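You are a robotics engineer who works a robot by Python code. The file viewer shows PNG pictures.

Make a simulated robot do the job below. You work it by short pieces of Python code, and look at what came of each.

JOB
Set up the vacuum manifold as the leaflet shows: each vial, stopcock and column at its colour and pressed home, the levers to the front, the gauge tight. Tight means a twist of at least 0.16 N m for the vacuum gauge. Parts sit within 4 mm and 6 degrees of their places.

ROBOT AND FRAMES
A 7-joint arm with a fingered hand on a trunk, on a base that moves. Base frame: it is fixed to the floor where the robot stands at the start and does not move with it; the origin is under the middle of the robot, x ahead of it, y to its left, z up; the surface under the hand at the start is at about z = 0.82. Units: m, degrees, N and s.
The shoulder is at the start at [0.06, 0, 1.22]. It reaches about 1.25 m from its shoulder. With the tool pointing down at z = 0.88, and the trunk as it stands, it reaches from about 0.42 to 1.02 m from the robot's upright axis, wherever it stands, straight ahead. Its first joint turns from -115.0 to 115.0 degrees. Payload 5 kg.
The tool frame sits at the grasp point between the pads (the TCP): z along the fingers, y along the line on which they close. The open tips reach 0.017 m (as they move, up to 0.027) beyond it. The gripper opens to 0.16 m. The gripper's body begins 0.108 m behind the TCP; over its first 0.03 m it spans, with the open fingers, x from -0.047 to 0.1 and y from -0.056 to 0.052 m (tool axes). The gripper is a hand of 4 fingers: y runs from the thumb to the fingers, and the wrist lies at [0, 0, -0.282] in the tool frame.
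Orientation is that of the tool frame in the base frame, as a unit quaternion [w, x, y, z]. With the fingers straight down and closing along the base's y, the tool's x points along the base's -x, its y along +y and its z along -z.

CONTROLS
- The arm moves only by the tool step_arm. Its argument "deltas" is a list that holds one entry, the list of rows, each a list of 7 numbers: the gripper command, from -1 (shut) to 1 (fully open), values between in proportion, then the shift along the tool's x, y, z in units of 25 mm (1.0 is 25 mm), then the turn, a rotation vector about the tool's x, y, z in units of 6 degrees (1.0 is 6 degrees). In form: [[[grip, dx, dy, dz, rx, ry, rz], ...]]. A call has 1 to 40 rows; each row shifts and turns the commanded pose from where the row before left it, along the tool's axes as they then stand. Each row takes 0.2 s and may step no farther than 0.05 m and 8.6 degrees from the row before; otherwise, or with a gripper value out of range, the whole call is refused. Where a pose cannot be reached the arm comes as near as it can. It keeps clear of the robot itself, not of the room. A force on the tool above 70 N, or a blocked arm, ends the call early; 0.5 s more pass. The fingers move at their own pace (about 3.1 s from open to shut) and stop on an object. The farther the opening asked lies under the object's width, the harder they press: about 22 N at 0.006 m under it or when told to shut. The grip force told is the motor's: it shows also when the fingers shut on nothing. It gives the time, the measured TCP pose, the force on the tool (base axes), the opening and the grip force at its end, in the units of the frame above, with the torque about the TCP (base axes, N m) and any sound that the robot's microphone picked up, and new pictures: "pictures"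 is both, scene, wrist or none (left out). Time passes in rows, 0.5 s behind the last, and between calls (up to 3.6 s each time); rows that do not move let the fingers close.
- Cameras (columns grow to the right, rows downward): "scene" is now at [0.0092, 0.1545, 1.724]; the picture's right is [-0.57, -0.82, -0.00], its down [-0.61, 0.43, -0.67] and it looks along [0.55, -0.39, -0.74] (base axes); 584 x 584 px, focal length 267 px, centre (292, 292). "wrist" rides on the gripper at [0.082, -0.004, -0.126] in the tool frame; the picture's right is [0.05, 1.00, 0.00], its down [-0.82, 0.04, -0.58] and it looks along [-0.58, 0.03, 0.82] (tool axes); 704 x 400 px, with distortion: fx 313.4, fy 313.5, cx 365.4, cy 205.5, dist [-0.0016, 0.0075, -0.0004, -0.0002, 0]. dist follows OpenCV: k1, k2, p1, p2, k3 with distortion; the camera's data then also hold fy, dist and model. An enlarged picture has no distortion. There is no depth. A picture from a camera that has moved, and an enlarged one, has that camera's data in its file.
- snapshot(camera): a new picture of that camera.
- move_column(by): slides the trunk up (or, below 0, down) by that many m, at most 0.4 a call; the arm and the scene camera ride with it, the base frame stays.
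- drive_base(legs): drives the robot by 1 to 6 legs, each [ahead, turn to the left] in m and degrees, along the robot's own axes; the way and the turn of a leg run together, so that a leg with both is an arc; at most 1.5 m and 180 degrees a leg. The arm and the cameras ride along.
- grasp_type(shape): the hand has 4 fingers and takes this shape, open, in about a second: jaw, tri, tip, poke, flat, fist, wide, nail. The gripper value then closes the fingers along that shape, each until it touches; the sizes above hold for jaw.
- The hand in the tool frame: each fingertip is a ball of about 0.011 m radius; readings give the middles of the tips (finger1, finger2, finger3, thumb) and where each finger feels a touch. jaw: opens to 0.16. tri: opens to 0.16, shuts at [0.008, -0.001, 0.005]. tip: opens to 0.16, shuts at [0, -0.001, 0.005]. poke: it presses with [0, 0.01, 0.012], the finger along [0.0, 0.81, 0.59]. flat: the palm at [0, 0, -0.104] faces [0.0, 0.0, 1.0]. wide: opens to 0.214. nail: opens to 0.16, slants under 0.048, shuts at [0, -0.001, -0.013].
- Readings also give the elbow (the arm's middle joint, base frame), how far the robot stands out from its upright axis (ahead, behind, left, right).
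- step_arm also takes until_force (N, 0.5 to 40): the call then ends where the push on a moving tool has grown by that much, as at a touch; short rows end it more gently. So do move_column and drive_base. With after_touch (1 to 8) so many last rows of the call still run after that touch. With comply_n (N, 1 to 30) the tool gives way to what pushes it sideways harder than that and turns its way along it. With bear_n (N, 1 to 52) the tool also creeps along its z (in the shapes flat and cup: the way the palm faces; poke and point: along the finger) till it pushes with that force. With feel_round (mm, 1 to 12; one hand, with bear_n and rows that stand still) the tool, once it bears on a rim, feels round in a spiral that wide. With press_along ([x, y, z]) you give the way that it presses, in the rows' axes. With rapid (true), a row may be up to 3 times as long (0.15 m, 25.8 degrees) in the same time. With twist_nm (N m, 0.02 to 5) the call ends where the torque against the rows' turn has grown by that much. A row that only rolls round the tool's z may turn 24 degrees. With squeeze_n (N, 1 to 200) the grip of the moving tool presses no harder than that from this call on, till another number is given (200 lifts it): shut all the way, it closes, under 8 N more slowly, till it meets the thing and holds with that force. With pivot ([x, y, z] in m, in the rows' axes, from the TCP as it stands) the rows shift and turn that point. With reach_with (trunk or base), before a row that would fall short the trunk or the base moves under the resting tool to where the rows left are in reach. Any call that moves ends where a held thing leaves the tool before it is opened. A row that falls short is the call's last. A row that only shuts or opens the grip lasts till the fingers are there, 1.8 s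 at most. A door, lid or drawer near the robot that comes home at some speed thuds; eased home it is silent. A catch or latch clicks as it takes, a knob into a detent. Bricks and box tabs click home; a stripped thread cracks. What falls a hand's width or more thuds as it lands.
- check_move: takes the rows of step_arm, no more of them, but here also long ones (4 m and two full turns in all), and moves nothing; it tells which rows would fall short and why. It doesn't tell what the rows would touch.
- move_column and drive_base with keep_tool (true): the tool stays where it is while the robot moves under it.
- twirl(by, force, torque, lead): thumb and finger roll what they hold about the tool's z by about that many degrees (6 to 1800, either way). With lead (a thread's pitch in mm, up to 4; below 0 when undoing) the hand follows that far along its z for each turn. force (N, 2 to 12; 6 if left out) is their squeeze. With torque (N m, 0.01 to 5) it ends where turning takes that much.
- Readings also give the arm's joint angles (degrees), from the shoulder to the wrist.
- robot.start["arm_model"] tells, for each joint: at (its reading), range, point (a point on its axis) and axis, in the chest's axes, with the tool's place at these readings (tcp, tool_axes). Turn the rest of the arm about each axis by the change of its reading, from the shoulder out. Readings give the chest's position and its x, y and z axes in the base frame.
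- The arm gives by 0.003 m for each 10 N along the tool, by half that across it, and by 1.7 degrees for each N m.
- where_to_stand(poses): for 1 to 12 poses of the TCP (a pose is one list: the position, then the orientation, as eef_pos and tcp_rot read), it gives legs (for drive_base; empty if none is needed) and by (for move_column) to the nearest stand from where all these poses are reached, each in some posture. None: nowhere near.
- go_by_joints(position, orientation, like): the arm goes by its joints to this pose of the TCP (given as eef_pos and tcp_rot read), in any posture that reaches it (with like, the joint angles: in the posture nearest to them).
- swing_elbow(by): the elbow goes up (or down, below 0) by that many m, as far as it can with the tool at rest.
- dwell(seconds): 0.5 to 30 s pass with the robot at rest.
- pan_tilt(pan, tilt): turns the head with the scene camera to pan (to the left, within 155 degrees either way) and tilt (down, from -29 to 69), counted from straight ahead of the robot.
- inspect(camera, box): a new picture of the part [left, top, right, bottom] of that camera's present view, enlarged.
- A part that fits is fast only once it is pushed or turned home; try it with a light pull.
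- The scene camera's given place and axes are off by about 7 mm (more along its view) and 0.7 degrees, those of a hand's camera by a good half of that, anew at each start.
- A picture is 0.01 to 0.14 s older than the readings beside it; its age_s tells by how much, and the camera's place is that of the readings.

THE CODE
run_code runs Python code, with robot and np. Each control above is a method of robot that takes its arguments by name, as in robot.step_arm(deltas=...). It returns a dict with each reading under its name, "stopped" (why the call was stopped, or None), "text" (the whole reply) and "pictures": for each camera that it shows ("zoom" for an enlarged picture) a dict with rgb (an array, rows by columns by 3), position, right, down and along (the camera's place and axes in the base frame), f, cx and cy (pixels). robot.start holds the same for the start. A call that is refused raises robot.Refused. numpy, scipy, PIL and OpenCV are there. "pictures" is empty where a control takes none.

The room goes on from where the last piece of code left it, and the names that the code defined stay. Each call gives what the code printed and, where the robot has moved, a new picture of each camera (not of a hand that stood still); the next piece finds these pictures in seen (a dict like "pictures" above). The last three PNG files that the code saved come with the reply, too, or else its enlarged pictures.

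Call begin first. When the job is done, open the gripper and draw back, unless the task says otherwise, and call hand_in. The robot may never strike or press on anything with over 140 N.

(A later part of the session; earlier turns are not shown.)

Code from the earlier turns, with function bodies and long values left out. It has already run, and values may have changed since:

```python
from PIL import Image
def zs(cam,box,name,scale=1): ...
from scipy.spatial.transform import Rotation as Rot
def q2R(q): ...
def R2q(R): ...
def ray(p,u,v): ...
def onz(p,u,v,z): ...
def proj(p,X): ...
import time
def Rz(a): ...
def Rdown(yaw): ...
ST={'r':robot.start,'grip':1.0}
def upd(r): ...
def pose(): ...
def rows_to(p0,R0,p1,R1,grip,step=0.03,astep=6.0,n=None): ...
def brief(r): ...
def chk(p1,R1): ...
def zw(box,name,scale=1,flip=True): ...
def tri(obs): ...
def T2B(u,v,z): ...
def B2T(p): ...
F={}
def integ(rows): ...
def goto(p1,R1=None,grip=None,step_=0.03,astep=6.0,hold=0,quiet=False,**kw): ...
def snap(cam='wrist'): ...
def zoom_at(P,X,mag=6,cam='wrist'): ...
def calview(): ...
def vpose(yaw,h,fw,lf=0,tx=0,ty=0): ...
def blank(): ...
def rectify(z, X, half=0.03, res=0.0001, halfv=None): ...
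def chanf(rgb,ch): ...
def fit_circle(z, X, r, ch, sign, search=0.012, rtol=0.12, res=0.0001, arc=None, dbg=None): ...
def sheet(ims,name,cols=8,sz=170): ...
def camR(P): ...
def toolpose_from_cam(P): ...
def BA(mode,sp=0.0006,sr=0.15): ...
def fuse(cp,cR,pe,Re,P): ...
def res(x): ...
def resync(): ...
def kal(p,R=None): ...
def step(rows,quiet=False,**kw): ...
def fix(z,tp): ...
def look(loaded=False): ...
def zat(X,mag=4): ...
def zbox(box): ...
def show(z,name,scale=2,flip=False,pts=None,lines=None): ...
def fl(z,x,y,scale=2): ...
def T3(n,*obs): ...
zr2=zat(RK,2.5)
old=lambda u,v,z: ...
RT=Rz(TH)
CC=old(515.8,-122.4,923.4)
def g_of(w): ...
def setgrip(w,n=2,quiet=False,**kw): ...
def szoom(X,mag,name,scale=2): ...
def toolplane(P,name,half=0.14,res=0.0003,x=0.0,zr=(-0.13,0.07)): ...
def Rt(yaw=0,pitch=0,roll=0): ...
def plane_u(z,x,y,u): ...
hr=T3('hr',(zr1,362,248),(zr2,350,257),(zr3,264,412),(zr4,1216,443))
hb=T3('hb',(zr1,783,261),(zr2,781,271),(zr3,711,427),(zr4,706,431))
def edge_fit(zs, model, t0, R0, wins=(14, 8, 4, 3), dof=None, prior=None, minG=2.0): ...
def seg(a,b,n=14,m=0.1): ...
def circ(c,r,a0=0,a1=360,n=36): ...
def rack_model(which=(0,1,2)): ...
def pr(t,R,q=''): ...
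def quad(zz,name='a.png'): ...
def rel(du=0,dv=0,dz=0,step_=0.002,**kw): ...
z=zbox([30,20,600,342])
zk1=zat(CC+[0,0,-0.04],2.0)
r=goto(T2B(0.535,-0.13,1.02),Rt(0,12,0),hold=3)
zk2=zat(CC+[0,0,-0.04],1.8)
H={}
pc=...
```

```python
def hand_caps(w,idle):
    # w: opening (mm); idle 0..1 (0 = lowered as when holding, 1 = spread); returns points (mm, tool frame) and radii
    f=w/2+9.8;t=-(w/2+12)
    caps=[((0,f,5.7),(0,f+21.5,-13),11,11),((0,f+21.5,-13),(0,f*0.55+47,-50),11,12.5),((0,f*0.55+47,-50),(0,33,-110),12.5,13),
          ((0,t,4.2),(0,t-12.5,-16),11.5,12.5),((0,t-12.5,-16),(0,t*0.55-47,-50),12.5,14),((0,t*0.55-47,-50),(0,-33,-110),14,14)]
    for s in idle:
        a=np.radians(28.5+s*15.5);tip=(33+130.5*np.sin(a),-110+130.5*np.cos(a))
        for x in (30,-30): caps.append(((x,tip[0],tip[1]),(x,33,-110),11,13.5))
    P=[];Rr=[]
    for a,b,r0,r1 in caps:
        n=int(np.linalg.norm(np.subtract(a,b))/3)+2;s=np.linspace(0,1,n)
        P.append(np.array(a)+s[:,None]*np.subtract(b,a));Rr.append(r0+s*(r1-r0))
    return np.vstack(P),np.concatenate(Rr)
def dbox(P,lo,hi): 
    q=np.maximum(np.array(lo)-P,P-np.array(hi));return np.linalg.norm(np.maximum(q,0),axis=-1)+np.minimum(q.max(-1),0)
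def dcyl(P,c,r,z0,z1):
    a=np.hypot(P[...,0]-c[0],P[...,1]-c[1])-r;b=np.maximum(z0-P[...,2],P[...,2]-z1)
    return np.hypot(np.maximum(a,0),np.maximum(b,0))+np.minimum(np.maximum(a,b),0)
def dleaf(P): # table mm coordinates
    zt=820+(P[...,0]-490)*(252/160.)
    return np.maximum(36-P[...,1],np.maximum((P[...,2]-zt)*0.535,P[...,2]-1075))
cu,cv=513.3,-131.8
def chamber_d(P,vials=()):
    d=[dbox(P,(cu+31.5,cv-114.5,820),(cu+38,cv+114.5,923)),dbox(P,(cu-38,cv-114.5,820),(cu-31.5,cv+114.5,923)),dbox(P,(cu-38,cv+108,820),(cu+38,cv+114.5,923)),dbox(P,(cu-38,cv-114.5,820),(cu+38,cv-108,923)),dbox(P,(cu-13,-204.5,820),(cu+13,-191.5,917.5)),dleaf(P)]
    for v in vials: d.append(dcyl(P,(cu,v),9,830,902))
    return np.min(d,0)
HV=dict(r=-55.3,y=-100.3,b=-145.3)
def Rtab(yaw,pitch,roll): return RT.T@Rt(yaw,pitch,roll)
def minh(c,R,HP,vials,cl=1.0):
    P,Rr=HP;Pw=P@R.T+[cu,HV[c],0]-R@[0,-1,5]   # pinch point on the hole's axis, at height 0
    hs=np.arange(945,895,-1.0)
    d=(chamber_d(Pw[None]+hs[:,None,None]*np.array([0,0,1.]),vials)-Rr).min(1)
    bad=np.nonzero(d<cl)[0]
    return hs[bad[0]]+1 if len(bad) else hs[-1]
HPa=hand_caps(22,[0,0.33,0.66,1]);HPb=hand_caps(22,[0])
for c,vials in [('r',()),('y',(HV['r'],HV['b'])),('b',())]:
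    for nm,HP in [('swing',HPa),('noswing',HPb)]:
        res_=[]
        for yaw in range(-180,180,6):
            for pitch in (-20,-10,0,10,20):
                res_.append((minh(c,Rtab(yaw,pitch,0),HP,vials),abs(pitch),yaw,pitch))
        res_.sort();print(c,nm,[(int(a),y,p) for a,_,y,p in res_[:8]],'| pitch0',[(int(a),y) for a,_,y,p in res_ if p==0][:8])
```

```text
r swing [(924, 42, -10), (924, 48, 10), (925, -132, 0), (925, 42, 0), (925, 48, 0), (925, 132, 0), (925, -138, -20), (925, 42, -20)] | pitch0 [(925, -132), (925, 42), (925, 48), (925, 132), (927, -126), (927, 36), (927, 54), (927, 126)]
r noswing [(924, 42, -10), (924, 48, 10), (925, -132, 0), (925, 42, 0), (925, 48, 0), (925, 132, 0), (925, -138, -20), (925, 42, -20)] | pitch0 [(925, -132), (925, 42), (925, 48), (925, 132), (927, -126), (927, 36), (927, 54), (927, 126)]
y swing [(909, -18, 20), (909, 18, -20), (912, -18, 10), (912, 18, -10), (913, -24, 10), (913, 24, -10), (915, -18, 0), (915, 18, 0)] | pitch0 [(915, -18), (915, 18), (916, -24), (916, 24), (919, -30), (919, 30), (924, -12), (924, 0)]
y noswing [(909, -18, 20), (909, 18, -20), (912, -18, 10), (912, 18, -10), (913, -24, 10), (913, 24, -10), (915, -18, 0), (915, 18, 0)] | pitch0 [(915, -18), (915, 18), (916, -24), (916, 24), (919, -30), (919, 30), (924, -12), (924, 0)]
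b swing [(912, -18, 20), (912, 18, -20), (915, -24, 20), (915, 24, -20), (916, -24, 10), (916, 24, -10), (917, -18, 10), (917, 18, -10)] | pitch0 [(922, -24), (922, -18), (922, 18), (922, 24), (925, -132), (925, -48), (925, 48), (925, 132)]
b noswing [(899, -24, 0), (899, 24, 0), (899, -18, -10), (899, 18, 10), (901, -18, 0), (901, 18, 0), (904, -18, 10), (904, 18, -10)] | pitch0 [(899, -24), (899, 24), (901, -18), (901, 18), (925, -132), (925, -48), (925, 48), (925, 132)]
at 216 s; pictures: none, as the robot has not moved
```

```python
DECK=862.5
def maxeng(c,Rv,Rh,HP,vials,cl=0.5,L=62.5):
    P,Rr=HP;R=Rv@Rh;ax=Rv[:,2]
    es=np.arange(-8,27,1.0)
    Pw=P@R.T+[cu,HV[c],DECK]-R@[0,-1,5]
    d=(chamber_d(Pw[None]+(L-es)[:,None,None]*ax,vials)-Rr).min(1)
    bad=np.nonzero(d<cl)[0]
    return es[bad[0]]-1 if len(bad) else es[-1]
HPc=hand_caps(19,[0,0.33,0.66,1])
t0=time.time()
for tilt in (0,3,6):
    for roll in (2.3,5):
        res_=[]
        for yaw in list(range(12,60,4))+list(range(-160,-120,4))+list(range(120,164,4))+list(range(-56,-8,4)):
            for pitch in (-20,-10,0,10,20):
                for ta in ((0,) if tilt==0 else (-45,0,45)):
                    Rv=Rot.from_rotvec(np.radians(tilt)*np.array([np.cos(np.radians(ta)),np.sin(np.radians(ta)),0])).as_matrix()
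                    res_.append((-maxeng('r',Rv,Rtab(yaw,pitch,roll),HPc,()),abs(pitch),yaw,pitch,ta))
        res_.sort();print(tilt,roll,[(int(-a),y,p,ta) for a,_,y,p,ta in res_[:5]],'| pitch0',[(int(-a),y,ta) for a,_,y,p,ta in res_ if p==0][:5])
print(time.time()-t0)
```

```text
0 2.3 [(5, 44, 0, 0), (4, -132, 0, 0), (4, 48, 0, 0), (4, 132, 0, 0), (4, 40, -10, 0)] | pitch0 [(5, 44, 0), (4, -132, 0), (4, 48, 0), (4, 132, 0), (3, 40, 0)]
0 5 [(6, 44, 0, 0), (6, 40, -10, 0), (6, 44, -10, 0), (5, 40, 0, 0), (5, 36, -20, 0)] | pitch0 [(6, 44, 0), (5, 40, 0), (4, -132, 0), (4, 48, 0), (4, 132, 0)]
3 2.3 [(9, 40, 0, 0), (9, 40, -10, 45), (8, 36, -10, 0), (8, 36, -20, 45), (8, 40, -20, 45)] | pitch0 [(9, 40, 0), (7, 36, 0), (7, 44, 0), (6, -36, -45), (6, 36, 45)]
3 5 [(11, 36, -10, 0), (11, 36, -20, 45), (10, -36, 10, -45), (10, 36, -10, 45), (10, -32, 20, 0)] | pitch0 [(9, 36, 0), (8, -36, 0), (8, 40, 0), (7, 32, 0), (7, 36, -45)]
6 2.3 [(12, 36, 0, 0), (12, -32, 10, 0), (12, 32, -10, 0), (11, 32, 0, 0), (11, -36, 20, -45)] | pitch0 [(12, 36, 0), (11, 32, 0), (9, 28, 0), (9, 40, 0), (8, -160, 0)]
6 5 [(15, -32, 10, 0), (15, 32, -10, 0), (14, -32, 20, -45), (14, 28, -20, 0), (14, 32, -20, 45)] | pitch0 [(13, -32, 0), (13, 32, 0), (12, 28, 0), (11, 24, 0), (10, -156, 0)]
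35.48268008232117
at 216 s; pictures: none, as the robot has not moved
```

```python
TR={n:B2T(F[n])*1000 for n in F}
for n in TR: print(n,TR[n].round(1))
gone=set()
def tray_d(P,skip=()):
    d=[dbox(P,(cu-38,cv-114.5,820),(cu+38,cv+114.5,923)),dbox(P,(cu-5,cv-140,820),(cu+5,cv-114,855)),P[...,2]-826]
    for n,c in TR.items():
        if n in gone or n in skip: continue
        r={'v':9,'c':10.3,'s':7,'g':21.5}[n[0]]
        d.append(dcyl(P,c,r,820,c[2]))
        if n[0]=='s': d.append(dbox(P,(c[0]-18,c[1]-2,835),(c[0],c[1]+2,852)))
    return np.min(d,0)
def pick_clear(n,depth,yaw,pitch,roll,w=30):
    P,Rr=hand_caps(w,[0,0.5,1]);R=Rtab(yaw,pitch,roll)
    Pw=P@R.T+TR[n]-[0,0,depth]-R@[0,-1,5]
    return (tray_d(Pw,skip=(n,))-Rr).min()
for n,pit in [('vr',0),('vb',15),('vy',15)]:
    print(n,[(y,round(float(pick_clear(n,3.5,y,pit,3.5)),1)) for y in range(-195,76,15)])
for c,vials in [('y',(HV['r'],)),('b',(HV['r'],)),('b',(HV['r'],HV['y'])),('y',(HV['r'],HV['b']))]:
    print(c,len(vials),[(y,p,int(maxeng(c,np.eye(3),Rtab(y,p,3.5),HPa,vials))) for p in (0,10,20) for y in (-16,-20,-24,-28)])
```

```text
gauge [ 504.2 -512.2  870.2]
cb [ 559.2 -457.   894.9]
cy [ 559.  -411.9  895. ]
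cr [ 558.9 -366.8  895. ]
sy [ 448.9 -457.5  864.1]
sr [ 448.8 -412.3  863.9]
sb [ 448.6 -367.3  864.2]
vr [ 504.1 -457.3  891.6]
vb [ 504.  -412.3  891.9]
vy [ 503.9 -367.5  892.3]
vr [(-195, -3.5), (-180, -6.4), (-165, -3.6), (-150, 3.1), (-135, 11.0), (-120, 9.0), (-105, 1.3), (-90, -1.9), (-75, 1.0), (-60, -0.2), (-45, -11.7), (-30, 3.2), (-15, -11.7), (0, -5.9), (15, -7.7), (30, 2.8), (45, 11.8), (60, 8.6), (75, 1.5)]
vb [(-195, -5.1), (-180, -6.5), (-165, -4.1), (-150, 1.9), (-135, 10.2), (-120, 7.8), (-105, 2.4), (-90, -1.7), (-75, -1.0), (-60, 5.3), (-45, 9.0), (-30, 1.3), (-15, -4.5), (0, -6.1), (15, -4.7), (30, 1.5), (45, 9.9), (60, 5.3), (75, -0.4)]
vy [(-195, -1.7), (-180, -5.6), (-165, -9.3), (-150, -2.0), (-135, -12.3), (-120, -4.3), (-105, 2.7), (-90, -1.5), (-75, -0.7), (-60, 5.3), (-45, 9.2), (-30, -7.0), (-15, -9.7), (0, -13.0), (15, -18.2), (30, -11.5), (45, 10.8), (60, 5.7), (75, -0.1)]
y 1 [(-16, 0, 14), (-20, 0, 14), (-24, 0, 14), (-28, 0, 12), (-16, 10, 18), (-20, 10, 17), (-24, 10, 16), (-28, 10, 14), (-16, 20, 20), (-20, 20, 16), (-24, 20, 12), (-28, 20, 9)]
b 1 [(-16, 0, 11), (-20, 0, 11), (-24, 0, 11), (-28, 0, 6), (-16, 10, 16), (-20, 10, 16), (-24, 10, 17), (-28, 10, 10), (-16, 20, 17), (-20, 20, 16), (-24, 20, 12), (-28, 20, 9)]
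b 2 [(-16, 0, 11), (-20, 0, 11), (-24, 0, 11), (-28, 0, 6), (-16, 10, 16), (-20, 10, 16), (-24, 10, 17), (-28, 10, 10), (-16, 20, 17), (-20, 20, 16), (-24, 20, 12), (-28, 20, 9)]
y 2 [(-16, 0, 14), (-20, 0, 14), (-24, 0, 14), (-28, 0, 12), (-16, 10, 18), (-20, 10, 17), (-24, 10, 16), (-28, 10, 14), (-16, 20, 20), (-20, 20, 16), (-24, 20, 12), (-28, 20, 9)]
at 216 s; pictures: none, as the robot has not moved
```

```python
PP=np.array([0,-0.001,0.005])
def tcp_for(X,R): return np.array(X)-R@PP
def cyl_lines(z,t,R,r,z0,z1,top=True,bot=True,sides=True,span=70,sm=(0.1,0.9)):
    c=R.T@(z['position']-t);az=np.degrees(np.arctan2(c[1],c[0]));dist=np.hypot(c[0],c[1])*1000
    M=[]
    if top: M.append(circ((0,0,z1),r,az-span,az+span,24))
    if bot: M.append(circ((0,0,z0),r,az-span,az+span,24))
    if sides:
        da=np.degrees(np.arccos(r/dist))
        for s in (-1,1):
            a=np.radians(az+s*da);xy=r*np.array([np.cos(a),np.sin(a)])
            M.append(seg((*xy,z0+(z1-z0)*sm[0]),(*xy,z0+(z1-z0)*sm[1]),14,0))
    return M
Rp=Rt(45,10,3.5)
goto(T2B(0.52,-0.33,1.02),Rt(20,5,2),grip=g_of(0.03),quiet=True)
r=goto(tcp_for(F['vy']+[0,0,0.025],Rp),Rp,hold=3);print(r['joint angles'])
look();z=zat(F['vy']+[0,0,-0.02],4)
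M=cyl_lines(z,F['vy'],RT,9.1,-29.5,-2)
t,R,q=edge_fit(z,M,F['vy'],RT,wins=(16,8,4,3),dof=[0,1]);pr(t,R,q)
show(z,'a.png',2,True,lines=[t+L@R.T for L in M+[circ((0,0,0),9),circ((0,0,-66),9)]])
```

```text
t=219.4 p=[ 0.3933 -0.4852  0.9213] rpy=[ 3.52 10.35 30.23] F=[0.6, -0.2, 0.8] T=[0.05, 0.0, 0.0] open=0.029 ff=0.1 stop=None {'mean force': [0.08, -0.55, -0.96], "joints allow a turn about the tool's z of": [360.0, -50.0]}
[59.9, 39.7, 11.3, 111.6, -28.1, 37.9, -147.1]
[ 503.5 -366.2  892.3] [0. 0. 0.] (0.4238979344447731, 0.746268656716418, 67)
at 219 s; pictures: scene, wrist, a.png
```

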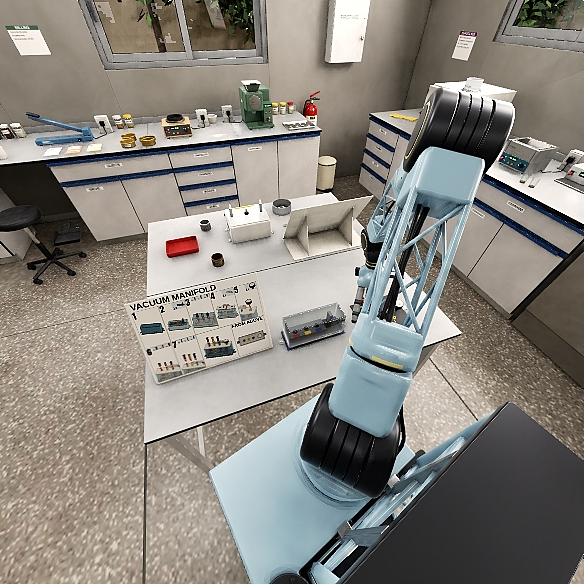

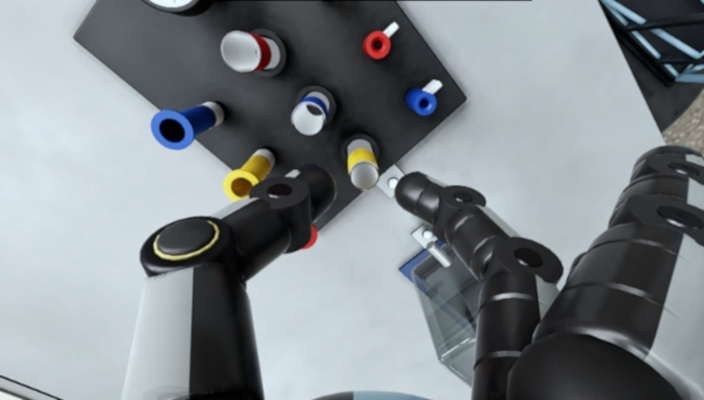

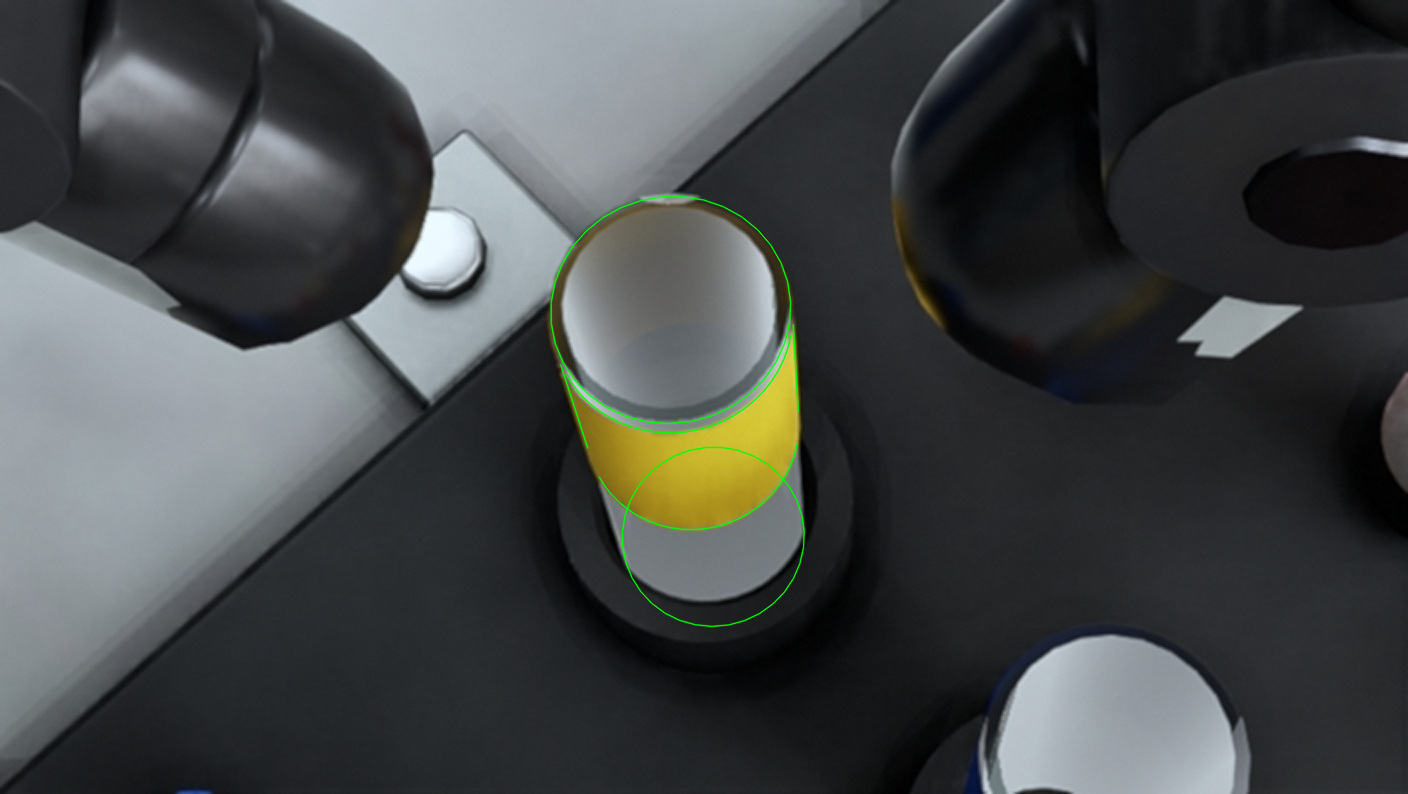

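```python
r=goto(tcp_for(t+[0,0,-0.0045],Rp),Rp,step_=0.006,hold=3)
look();z=zat(F['vy']+[0,0,-0.02],4)
M=cyl_lines(z,t,RT,9.1,-29.5,-2,span=55,sm=(0.05,0.5))
t2,R,q=edge_fit(z,M,t,RT,wins=(12,8,4,3),dof=[0,1]);pr(t2,R,q)
p,Rr=z['tool'];print('top in tool',Rr.T@(t2-p)*1000,'err',B2T(t2+[0,0,-0.0045]-p-Rr@PP)*1000)
def balls(z,r):
    p,Rr=z['tool'];out=[]
    for c in [r['fingertips'][1],r['fingertips'][3]]:
        X=p+Rr@np.array(c);d=X-z['position'];d/=np.linalg.norm(d);a=np.cross(d,[0,0,1.]);a/=np.linalg.norm(a);b=np.cross(d,a)
        th=np.linspace(0,2*np.pi,40);out.append(X+0.011*(np.outer(np.cos(th),a)+np.outer(np.sin(th),b)))
    return out
show(z,'a.png',2,True,lines=[t2+L@R.T for L in M+[circ((0,0,0),9)]]+balls(z,r))
```

```text
t=221.1 p=[ 0.3923 -0.4825  0.8929] rpy=[ 3.3  10.4  30.33] F=[-0.3, -0.6, -0.5] T=[0.03, -0.01, -0.01] open=0.029 ff=0.1 stop=None {'mean force': [0.03, 0.3, -0.14], "joints allow a turn about the tool's z of": [360.0, -50.0]}
[ 503.3 -366.5  892.3] [0. 0. 0.] (0.6745329832025129, 0.8026315789473685, 76)
top in tool [ 0.8382 -0.4409  0.784 ] err [-0.2656  0.1673 -0.1767]
at 221 s; pictures: scene, wrist, a.png
```

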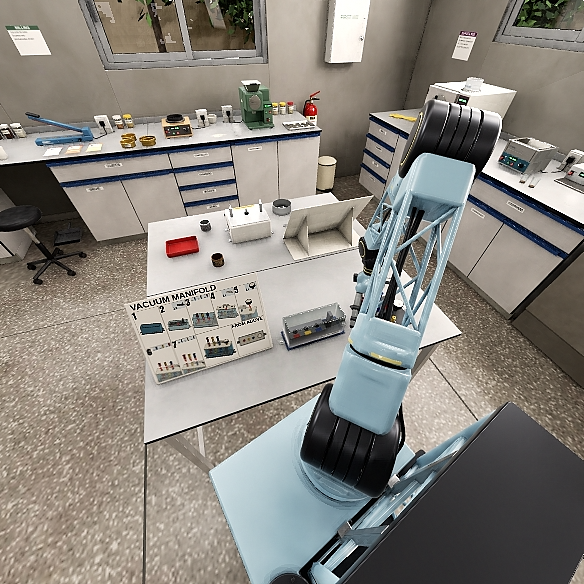

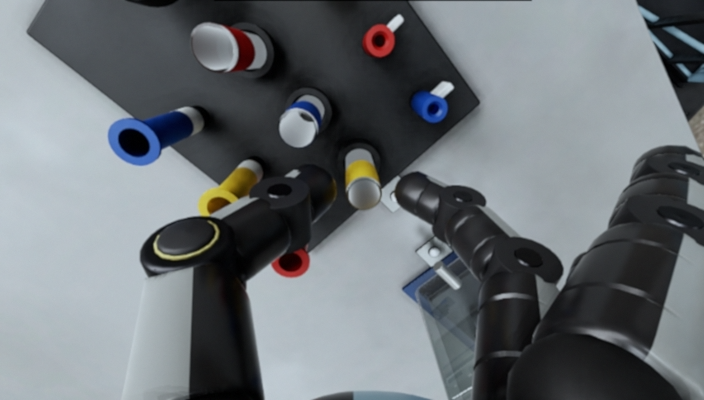

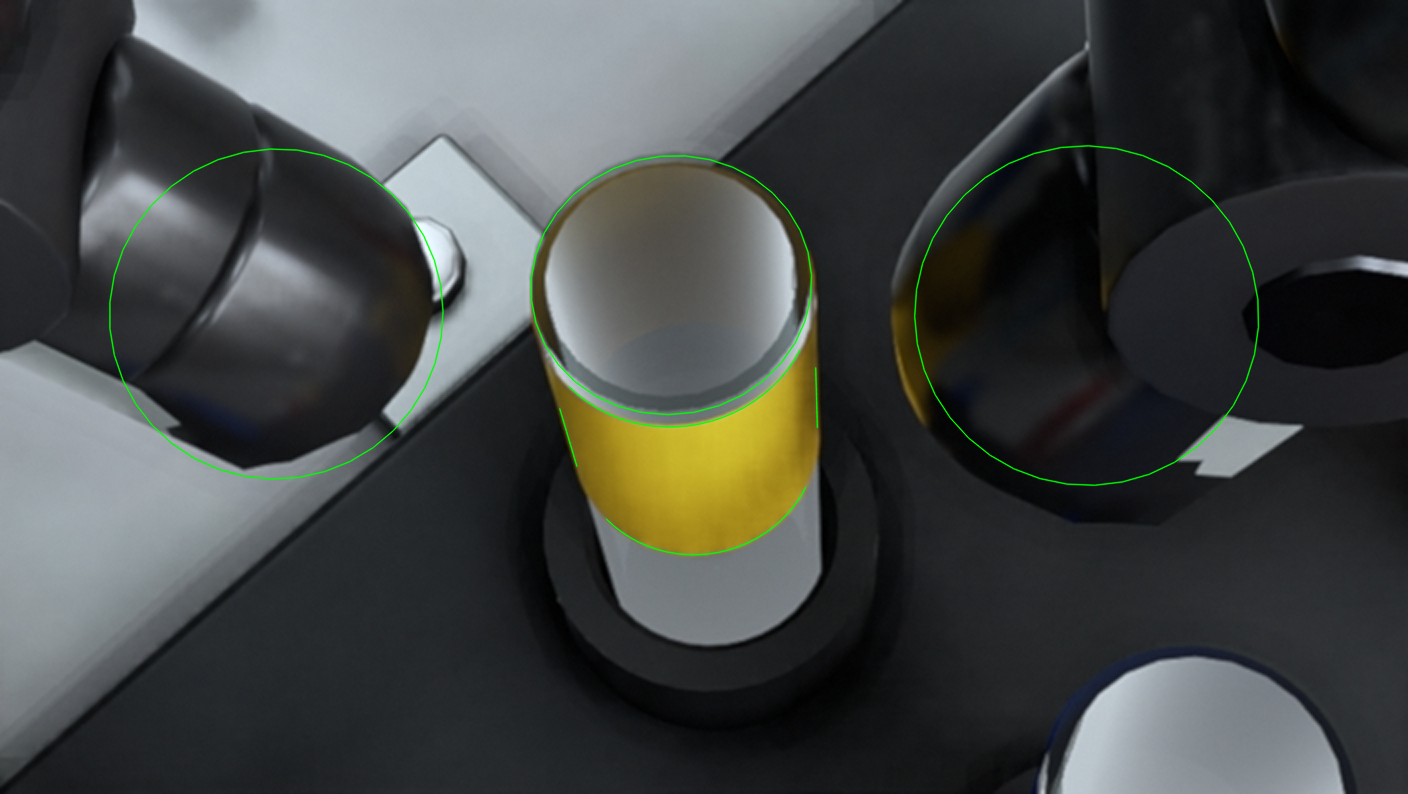

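```python
PP=np.array([0,0,0.005])
r=goto(ST['cp']+ST['cR']@[0,-0.0008,0],hold=1,quiet=True)
r=setgrip(0.0,n=6,squeeze_n=8)
look();za=zat(F['vy']+[0,0,-0.02],4)
GP=ST['cp'].copy()
r=rel(dz=16,step_=0.003,hold=3)
look();zb=zat(F['vy']+[0,0,-0.004],4)
show(za,'a.png',1,True);show(zb,'b.png',2,True)
```

```text
t=224.5 p=[ 0.3934 -0.484   0.8935] rpy=[ 3.52 10.35 30.23] F=[-0.4, 0.0, 0.2] T=[0.01, 0.03, 0.03] open=0.0138 ff=8.0 stop=None {'mean force': [-0.21, -0.29, 0.02], 'touch': [None, [0.001, 0.0087, 0.006], None, [-0.0007, -0.0091, 0.0041]], "joints allow a turn about the tool's z of": [360.0, -50.0]}
[[0.03, 0.0963, 0.0046], [0.0002, 0.0172, 0.0063], [-0.0305, 0.0946, 0.0043], [0.0001, -0.019, 0.0033]]
t=226.4 p=[ 0.3947 -0.4835  0.9093] rpy=[ 3.37 10.27 30.11] F=[-1.1, -0.5, -0.4] T=[-0.01, 0.02, 0.03] open=0.0138 ff=8.2 stop=None {'mean force': [0.54, -0.33, -0.38], 'touch': [None, [0.0005, 0.0092, 0.0063], None, [-0.0013, -0.0092, 0.0039]], "joints allow a turn about the tool's z of": [360.0, -50.0]}
at 226 s; pictures: scene, wrist, a.png, b.png
```

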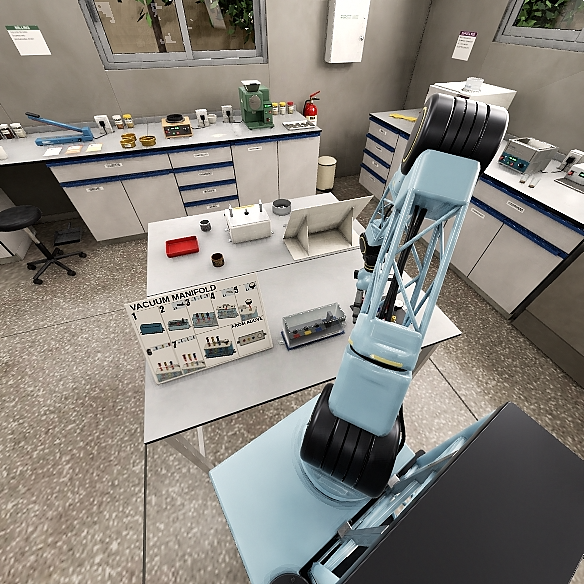

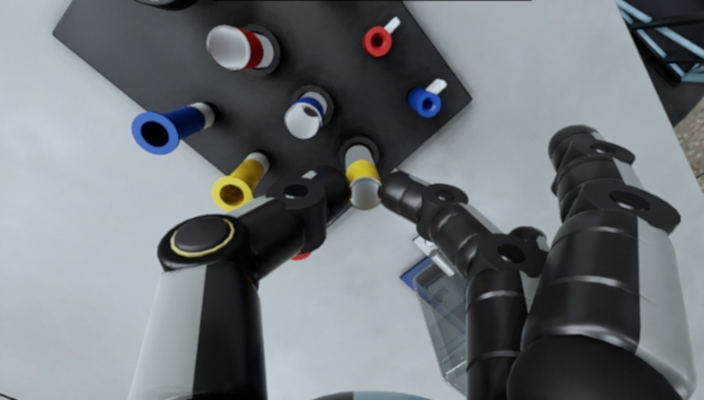

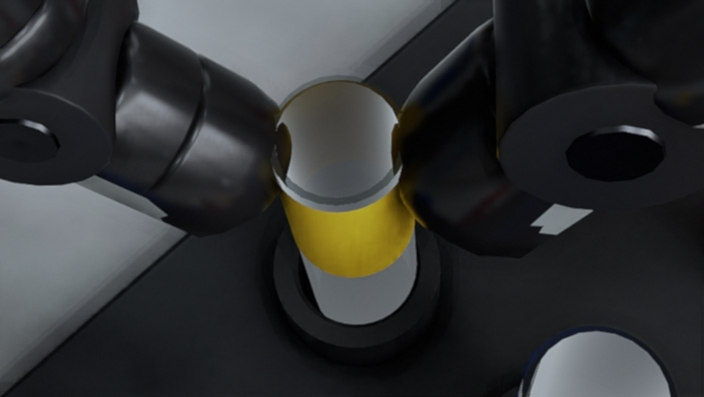

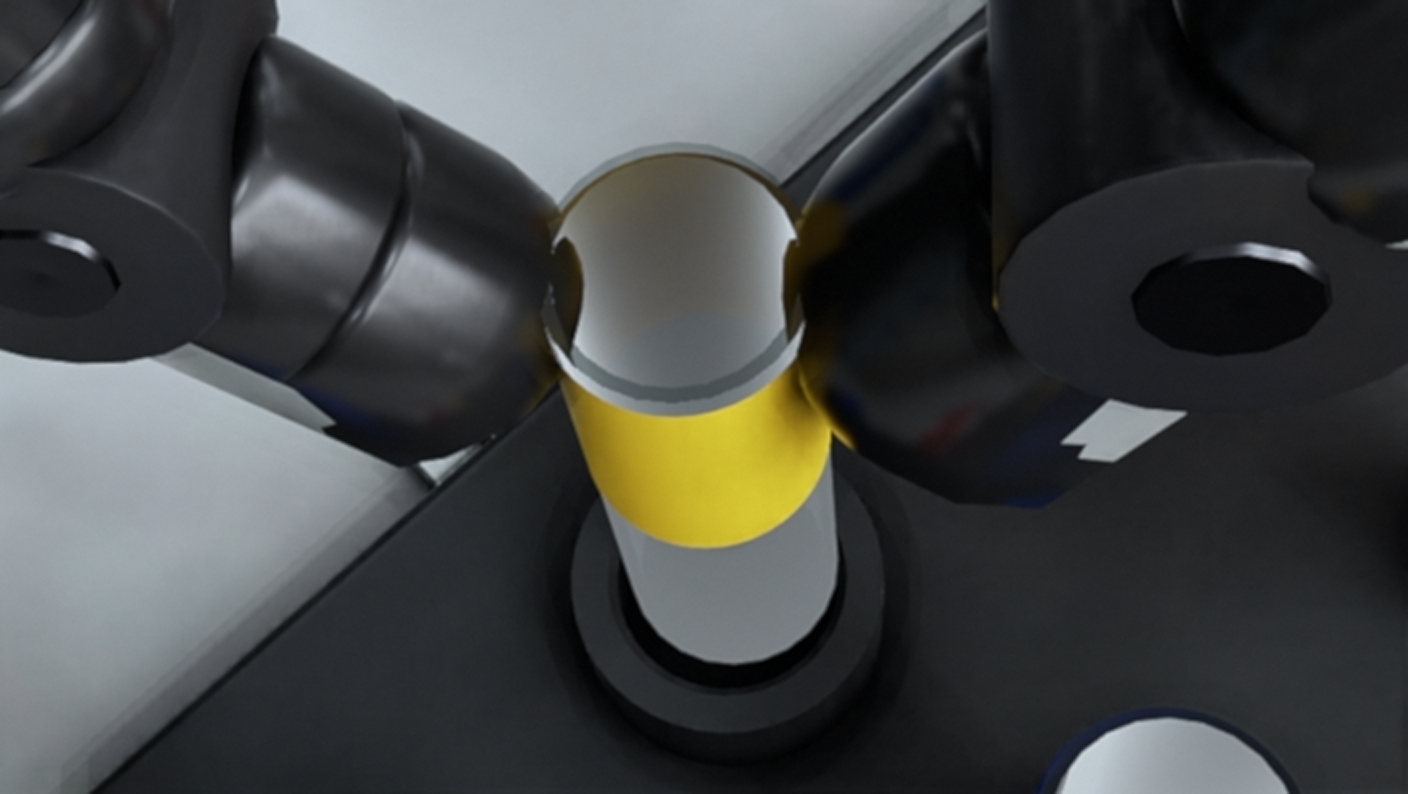

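```python
def vial_model(z,t,R,L=66):
    c=R.T@(z['position']-t);az=np.degrees(np.arctan2(c[1],c[0]))
    return cyl_lines(z,t,R,9.15,-29.8,-2,span=55,sides=False)+cyl_lines(z,t,R,9.0,-L,-31,top=False,span=65)+[circ((0,0,0),9.0,az+140,az+220,16)]
def tilt_of(R): a=B2T(R[:,2]);return np.degrees(np.arctan2(a[:2],a[2])).round(2)
tv=t2+[0,0,0.016]
for L in (64,65,66):
  for dof in ([0,1,3,4],[0,1,2,3,4]):
    M=vial_model(zb,tv,RT,L)
    t,R,q=edge_fit(zb,M,tv,RT,wins=(16,8,4,3),dof=dof);print(L,dof,(B2T(t)*1000).round(2),tilt_of(R),q,'bottom',(B2T(t+R@[0,0,-L/1000])*1000).round(2))
L=65
M=vial_model(zb,tv,RT,L);t,R,q=edge_fit(zb,M,tv,RT,wins=(16,8,4,3),dof=[0,1,3,4])
show(zb,'b.png',2,True,lines=[t+Q_@R.T for Q_ in M]+[circ(B2T(t2)*1000*[1,1,0]+[0,0,837],9.6)@RT.T])
```

```text
64 [0, 1, 3, 4] [ 504.04 -366.48  908.32] [-0.5   0.61] (0.3204329033695466, 0.875, 112) bottom [ 504.59 -367.17  844.32]
64 [0, 1, 2, 3, 4] [ 504.54 -365.75  905.72] [-0.38  0.8 ] (0.29925337335081503, 0.7586206896551724, 116) bottom [ 504.97 -366.65  841.73]
65 [0, 1, 3, 4] [ 504.   -366.57  908.32] [-0.63  0.36] (0.4875887696047969, 0.75, 116) bottom [ 504.72 -366.98  843.32]
65 [0, 1, 2, 3, 4] [ 504.41 -365.97  906.18] [-0.55  0.52] (0.47294741689444775, 0.7304347826086957, 115) bottom [ 505.04 -366.56  841.18]
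66 [0, 1, 3, 4] [ 503.88 -366.92  908.32] [-0.89 -0.19] (0.4451167195536754, 0.8846153846153846, 104) bottom [ 504.9  -366.7   842.33]
66 [0, 1, 2, 3, 4] [ 504.05 -366.66  907.66] [-0.81 -0.05] (0.36699165675404344, 0.8130841121495327, 107) bottom [ 504.98 -366.6   841.67]
at 226 s; pictures: b.png
```

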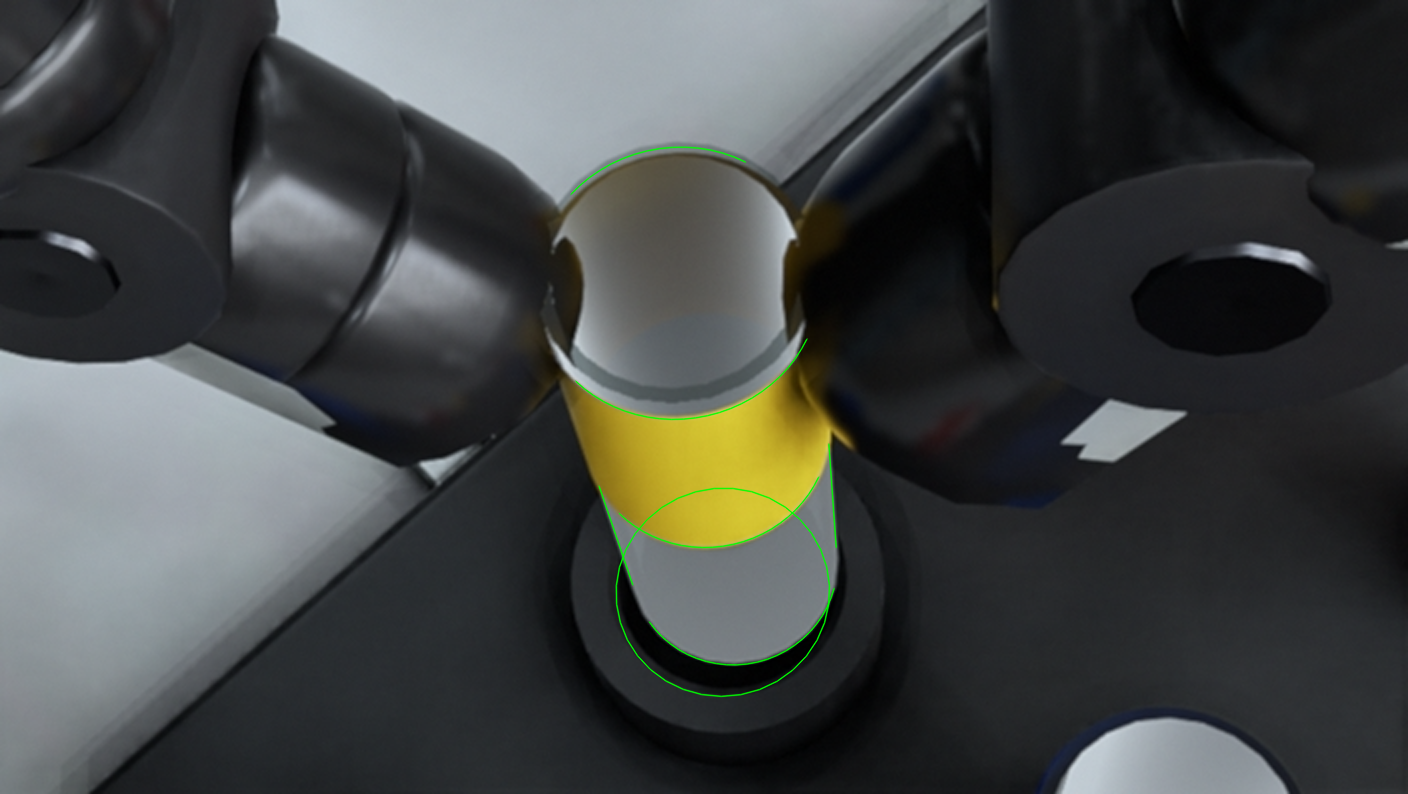

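```python
LV=66
def vial_in_hand(z,t0,R0=None):
    R0=RT if R0 is None else R0
    M=vial_model(z,t0,R0,LV);t,R,q=edge_fit(z,M,t0,R0,wins=(16,8,4,3),dof=[0,1,3,4]);return t,R,q,M
t,R,q,M=vial_in_hand(zb,tv)
p,Rr=zb['tool'];VT=Rr.T@(t-p);VR=Rr.T@R
HOLE={c:T2B(0.5136,HV[c]/1000+0.0002,0.8625) for c in HV}
def upright(Rnom,VR):
    a=Rnom@VR[:,2];rv=np.cross(a,[0,0,1.]);return Rot.from_rotvec(rv).as_matrix()@Rnom
def tcp_bottom(X,Rh,L): return X-Rh@(VT+VR@[0,0,-L/1000])
Rh=upright(Rt(-20,10,3.5),VR)
rel(dz=105,step_=0.015,quiet=True)
goto(tcp_bottom(HOLE['y']+[0,0,0.09],Rh,LV),Rh,step_=0.02,quiet=True)
r=goto(tcp_bottom(HOLE['y']+[0,0,0.015],Rh,LV),Rh,step_=0.01,hold=3,until_force=3)
look();z=zat(HOLE['y']+[0,0,0.02],2.6)
show(z,'a.png',2,True,lines=[HOLE[c]+circ((0,0,0),9.5) for c in HOLE])
im=rectify(zr2,hr*0.5+hb*0.5,0.03,0.0001,0.065);Image.fromarray(im).save('b.png')
```

```text
t=235.4 p=[ 0.4702 -0.2297  0.9437] rpy=[  4.05  11.   -34.48] F=[0.4, -0.1, 0.6] T=[0.0, 0.01, 0.01] open=0.0133 ff=8.0 stop=None {'mean force': [0.13, 0.08, -0.46], 'touch': [None, [0.0011, 0.0071, 0.0058], None, [-0.0007, -0.0082, 0.0041]], "joints allow a turn about the tool's z of": [320.0, -150.0]}
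at 235 s; pictures: scene, wrist, a.png, b.png
```

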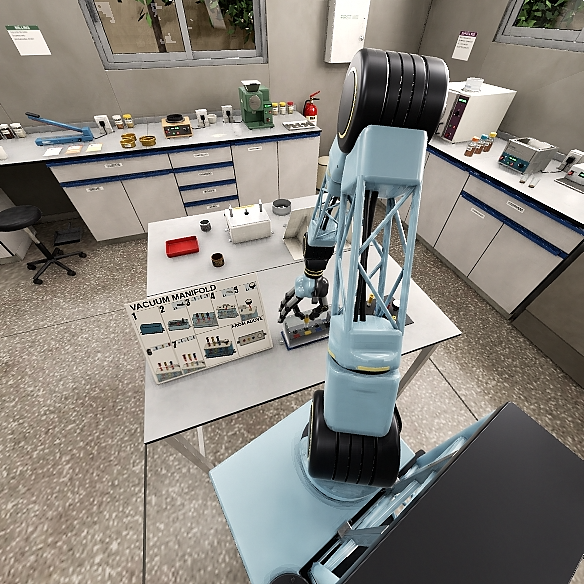

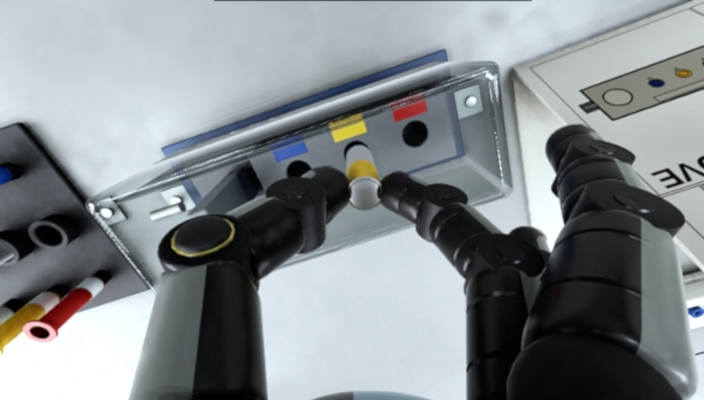

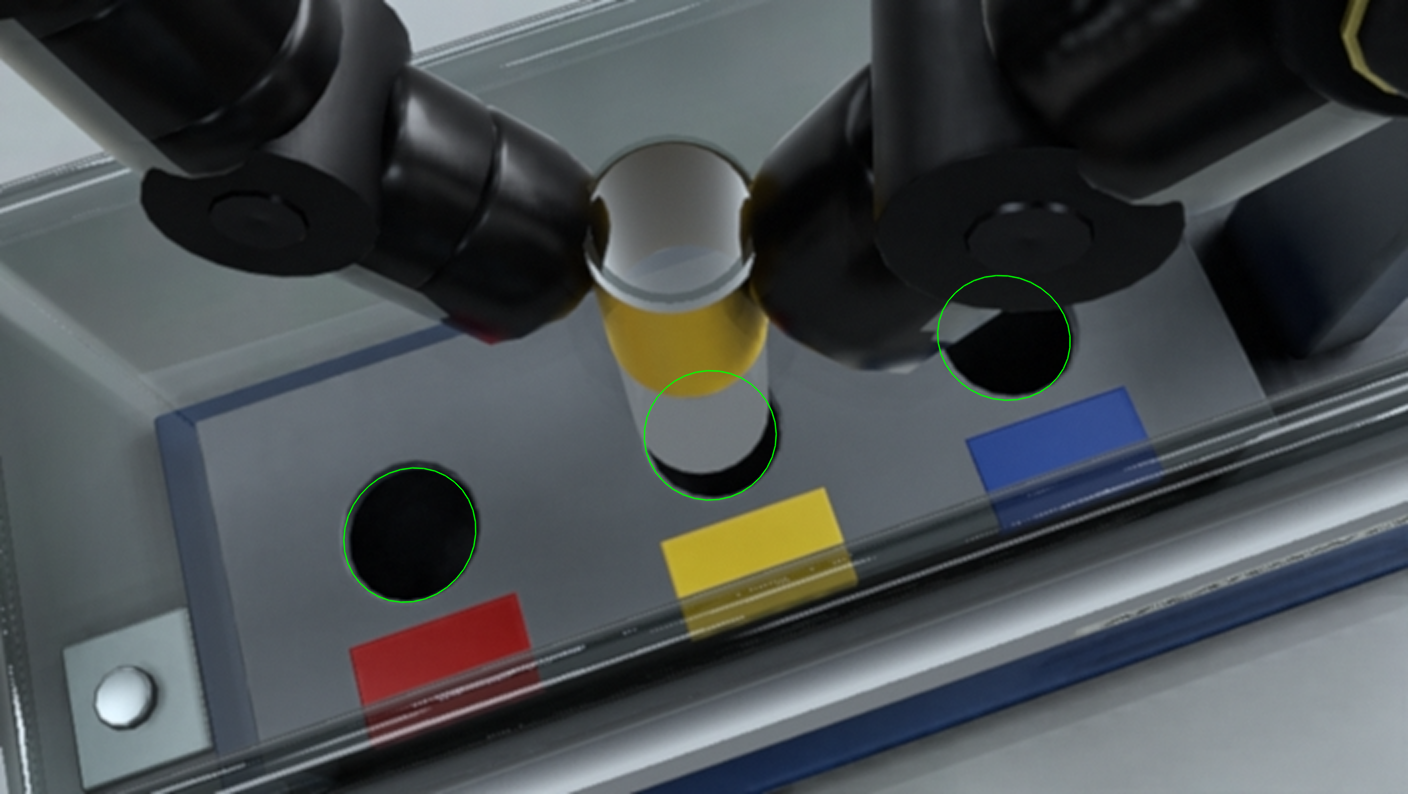

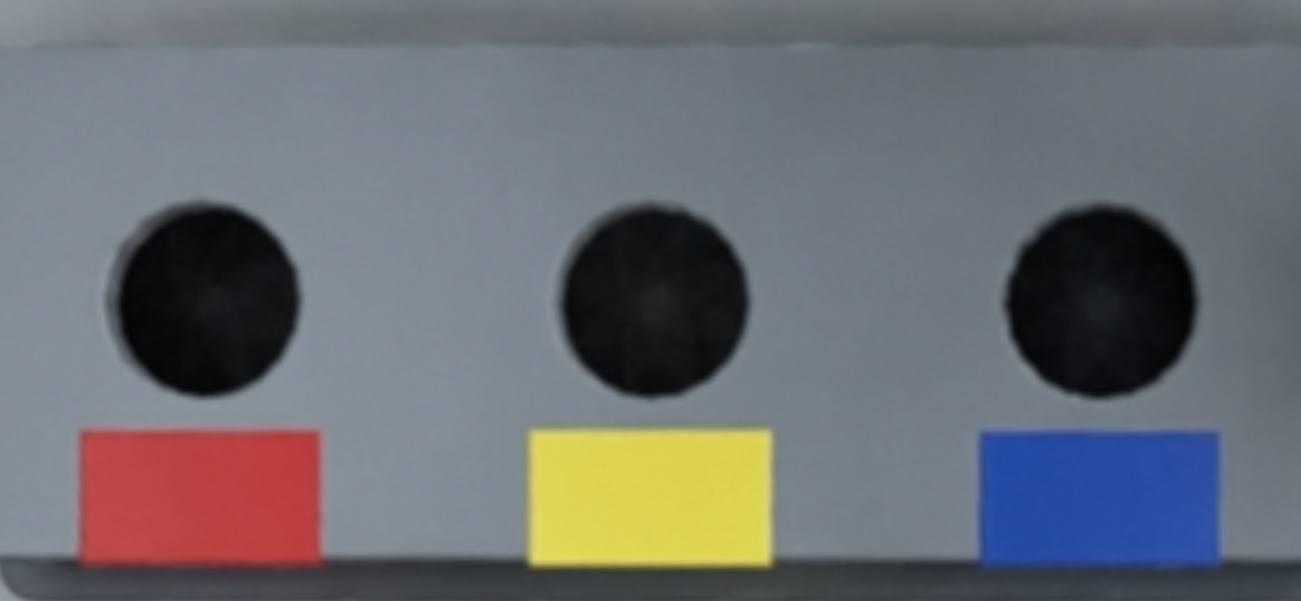

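```python
HVrel=dict(r=45,y=0,b=-45)
def deck_model(z,t,cs='ryb',holes='ryb'):
    M=[]
    for c in cs:
        v=HVrel[c]
        M+=[seg((-13,v-12,.5),(-13,v+12,.5)),seg((-13,v-12,.5),(-18,v-12,.5),6),seg((-13,v+12,.5),(-18,v+12,.5),6)]
    for c in holes:
        v=HVrel[c];d=B2T(z['position']-t)*1000-[0,v,0];az=np.degrees(np.arctan2(d[1],d[0]))
        M.append(circ((0,v,0),9.65,az-55,az+55,20))
    return M
def vial_offset(c,name='a.png',cs='ryb',holes='ryb',mag=2.6,free=True):
    global VT,VR
    look();z=zat(HOLE[c]+RT@[0,{'r':-0.02,'y':0,'b':0.02}[c],0.015],mag)
    M=deck_model(z,HOLE['y'],cs,holes)
    td,Rd,q=edge_fit(z,M,HOLE['y'],RT,wins=(10,6,4,3),dof=[0,1,2,5] if free else [0,1]);print('deck',(B2T(td)*1000).round(2),Rot.from_matrix(RT.T@Rd).as_euler('xyz',degrees=True)[2].round(2),q)
    h=td+Rd@[0,HVrel[c]/1000,0]
    p,Rr=z['tool'];z2=zat(p+Rr@(VT+VR@[0,0,-0.03]),5)
    tv,Rv,q,Mv=vial_in_hand(z2,p+Rr@VT,Rr@VR);b=tv+Rv@[0,0,-LV/1000]
    print('vial tilt',tilt_of(Rv),q,'moved in hand',(Rr.T@(b-p)-(VT+VR@[0,0,-LV/1000]))*1000)
    off=B2T(h-b)*1000;print('hole - bottom',off.round(2))
    show(z2,name,2,True,lines=[tv+L@Rv.T for L in Mv]+[td+L@Rd.T for L in M])
    return off
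off=vial_offset('y')
```

```text
deck [ 513.63 -100.68  864.21] 0.21 (0.01465573513416279, 1.0, 137)
vial tilt [ 0.15 -0.8 ] (0.5278721630358585, 0.7422680412371134, 97) moved in hand [0.1323 0.5849 0.0602]
hole - bottom [  0.1   -1.09 -12.95]
at 235 s; pictures: a.png
```

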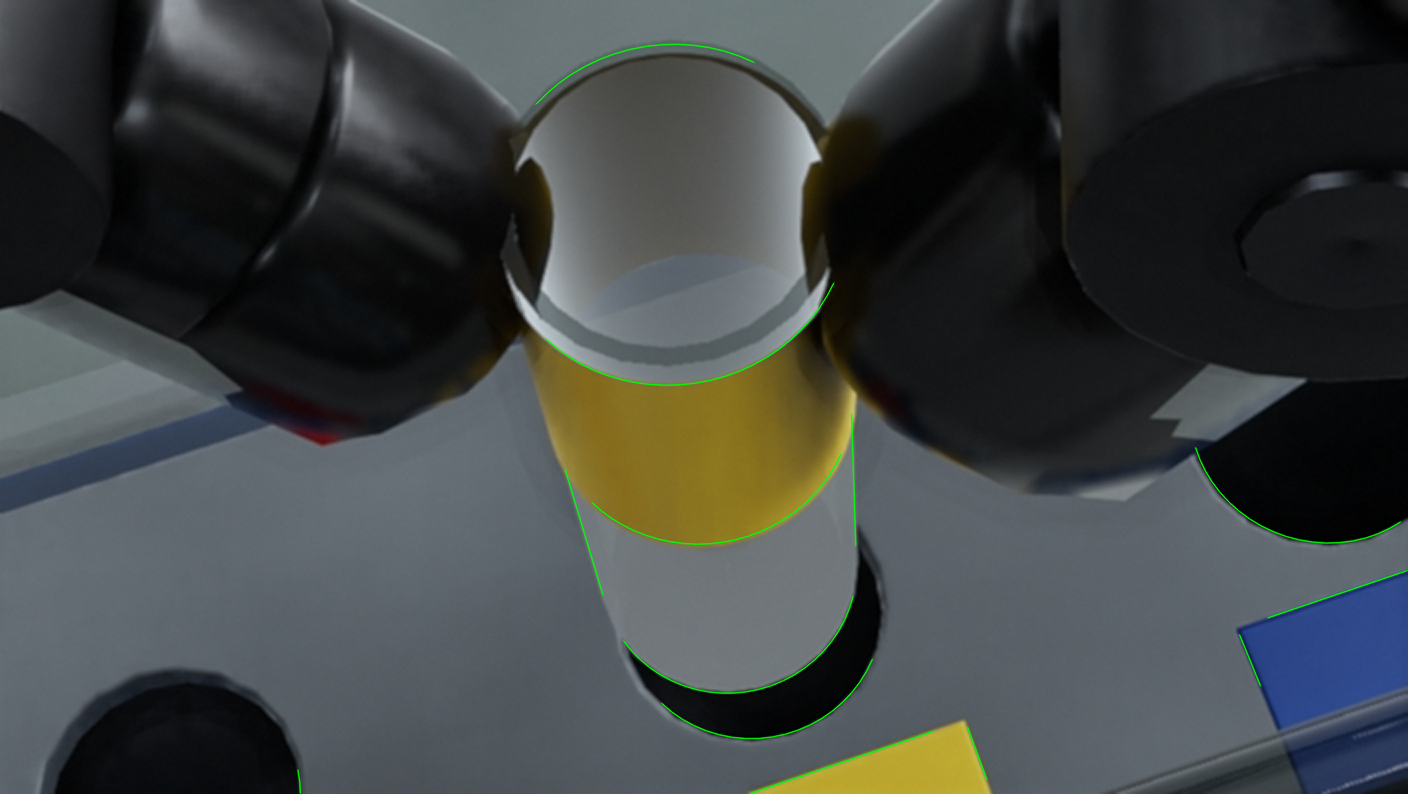

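```python
for c in HOLE: HOLE[c]=T2B(0.5136,(-100.6+HVrel[c])/1000,0.8638)
r=rel(off[0],off[1],off[2]+3,step_=0.003,hold=3,until_force=2,quiet=True);print(r['stopped'])
off=vial_offset('y')
if np.hypot(*off[:2])>0.25: rel(off[0],off[1],0,hold=1,quiet=True)
r=rel(dz=off[2]-5,step_=0.001,hold=3,until_force=1.8)
off=vial_offset('y','b.png')
```

```text
None
deck [ 512.9  -100.98  864.03] 0.12 (0.23449086366521743, 1.0, 135)
vial tilt [ 0.12 -0.82] (0.6687071148739905, 0.7878787878787878, 99) moved in hand [0.1541 0.6089 0.0659]
hole - bottom [-1.   -0.55 -3.27]
t=240.1 p=[ 0.4703 -0.2325  0.9254] rpy=[  4.08  10.89 -34.59] F=[0.7, -0.2, 0.4] T=[-0.04, -0.03, 0.03] open=0.0133 ff=7.7 stop=None {'mean force': [-0.12, 0.15, 0.0], 'touch': [None, [0.0002, 0.0082, 0.0062], None, [-0.0019, -0.0091, 0.0043]], "joints allow a turn about the tool's z of": [320.0, -140.0]}
deck [ 513.52 -100.79  864.3 ] 0.21 (0.2404591995831149, 0.9090909090909091, 132)
vial tilt [ 0.08 -0.9 ] (0.19763226175529705, 0.7976190476190477, 84) moved in hand [0.1637 0.7278 0.0743]
hole - bottom [0.49 0.9  5.29]
at 240 s; pictures: scene, wrist, a.png, b.png
```

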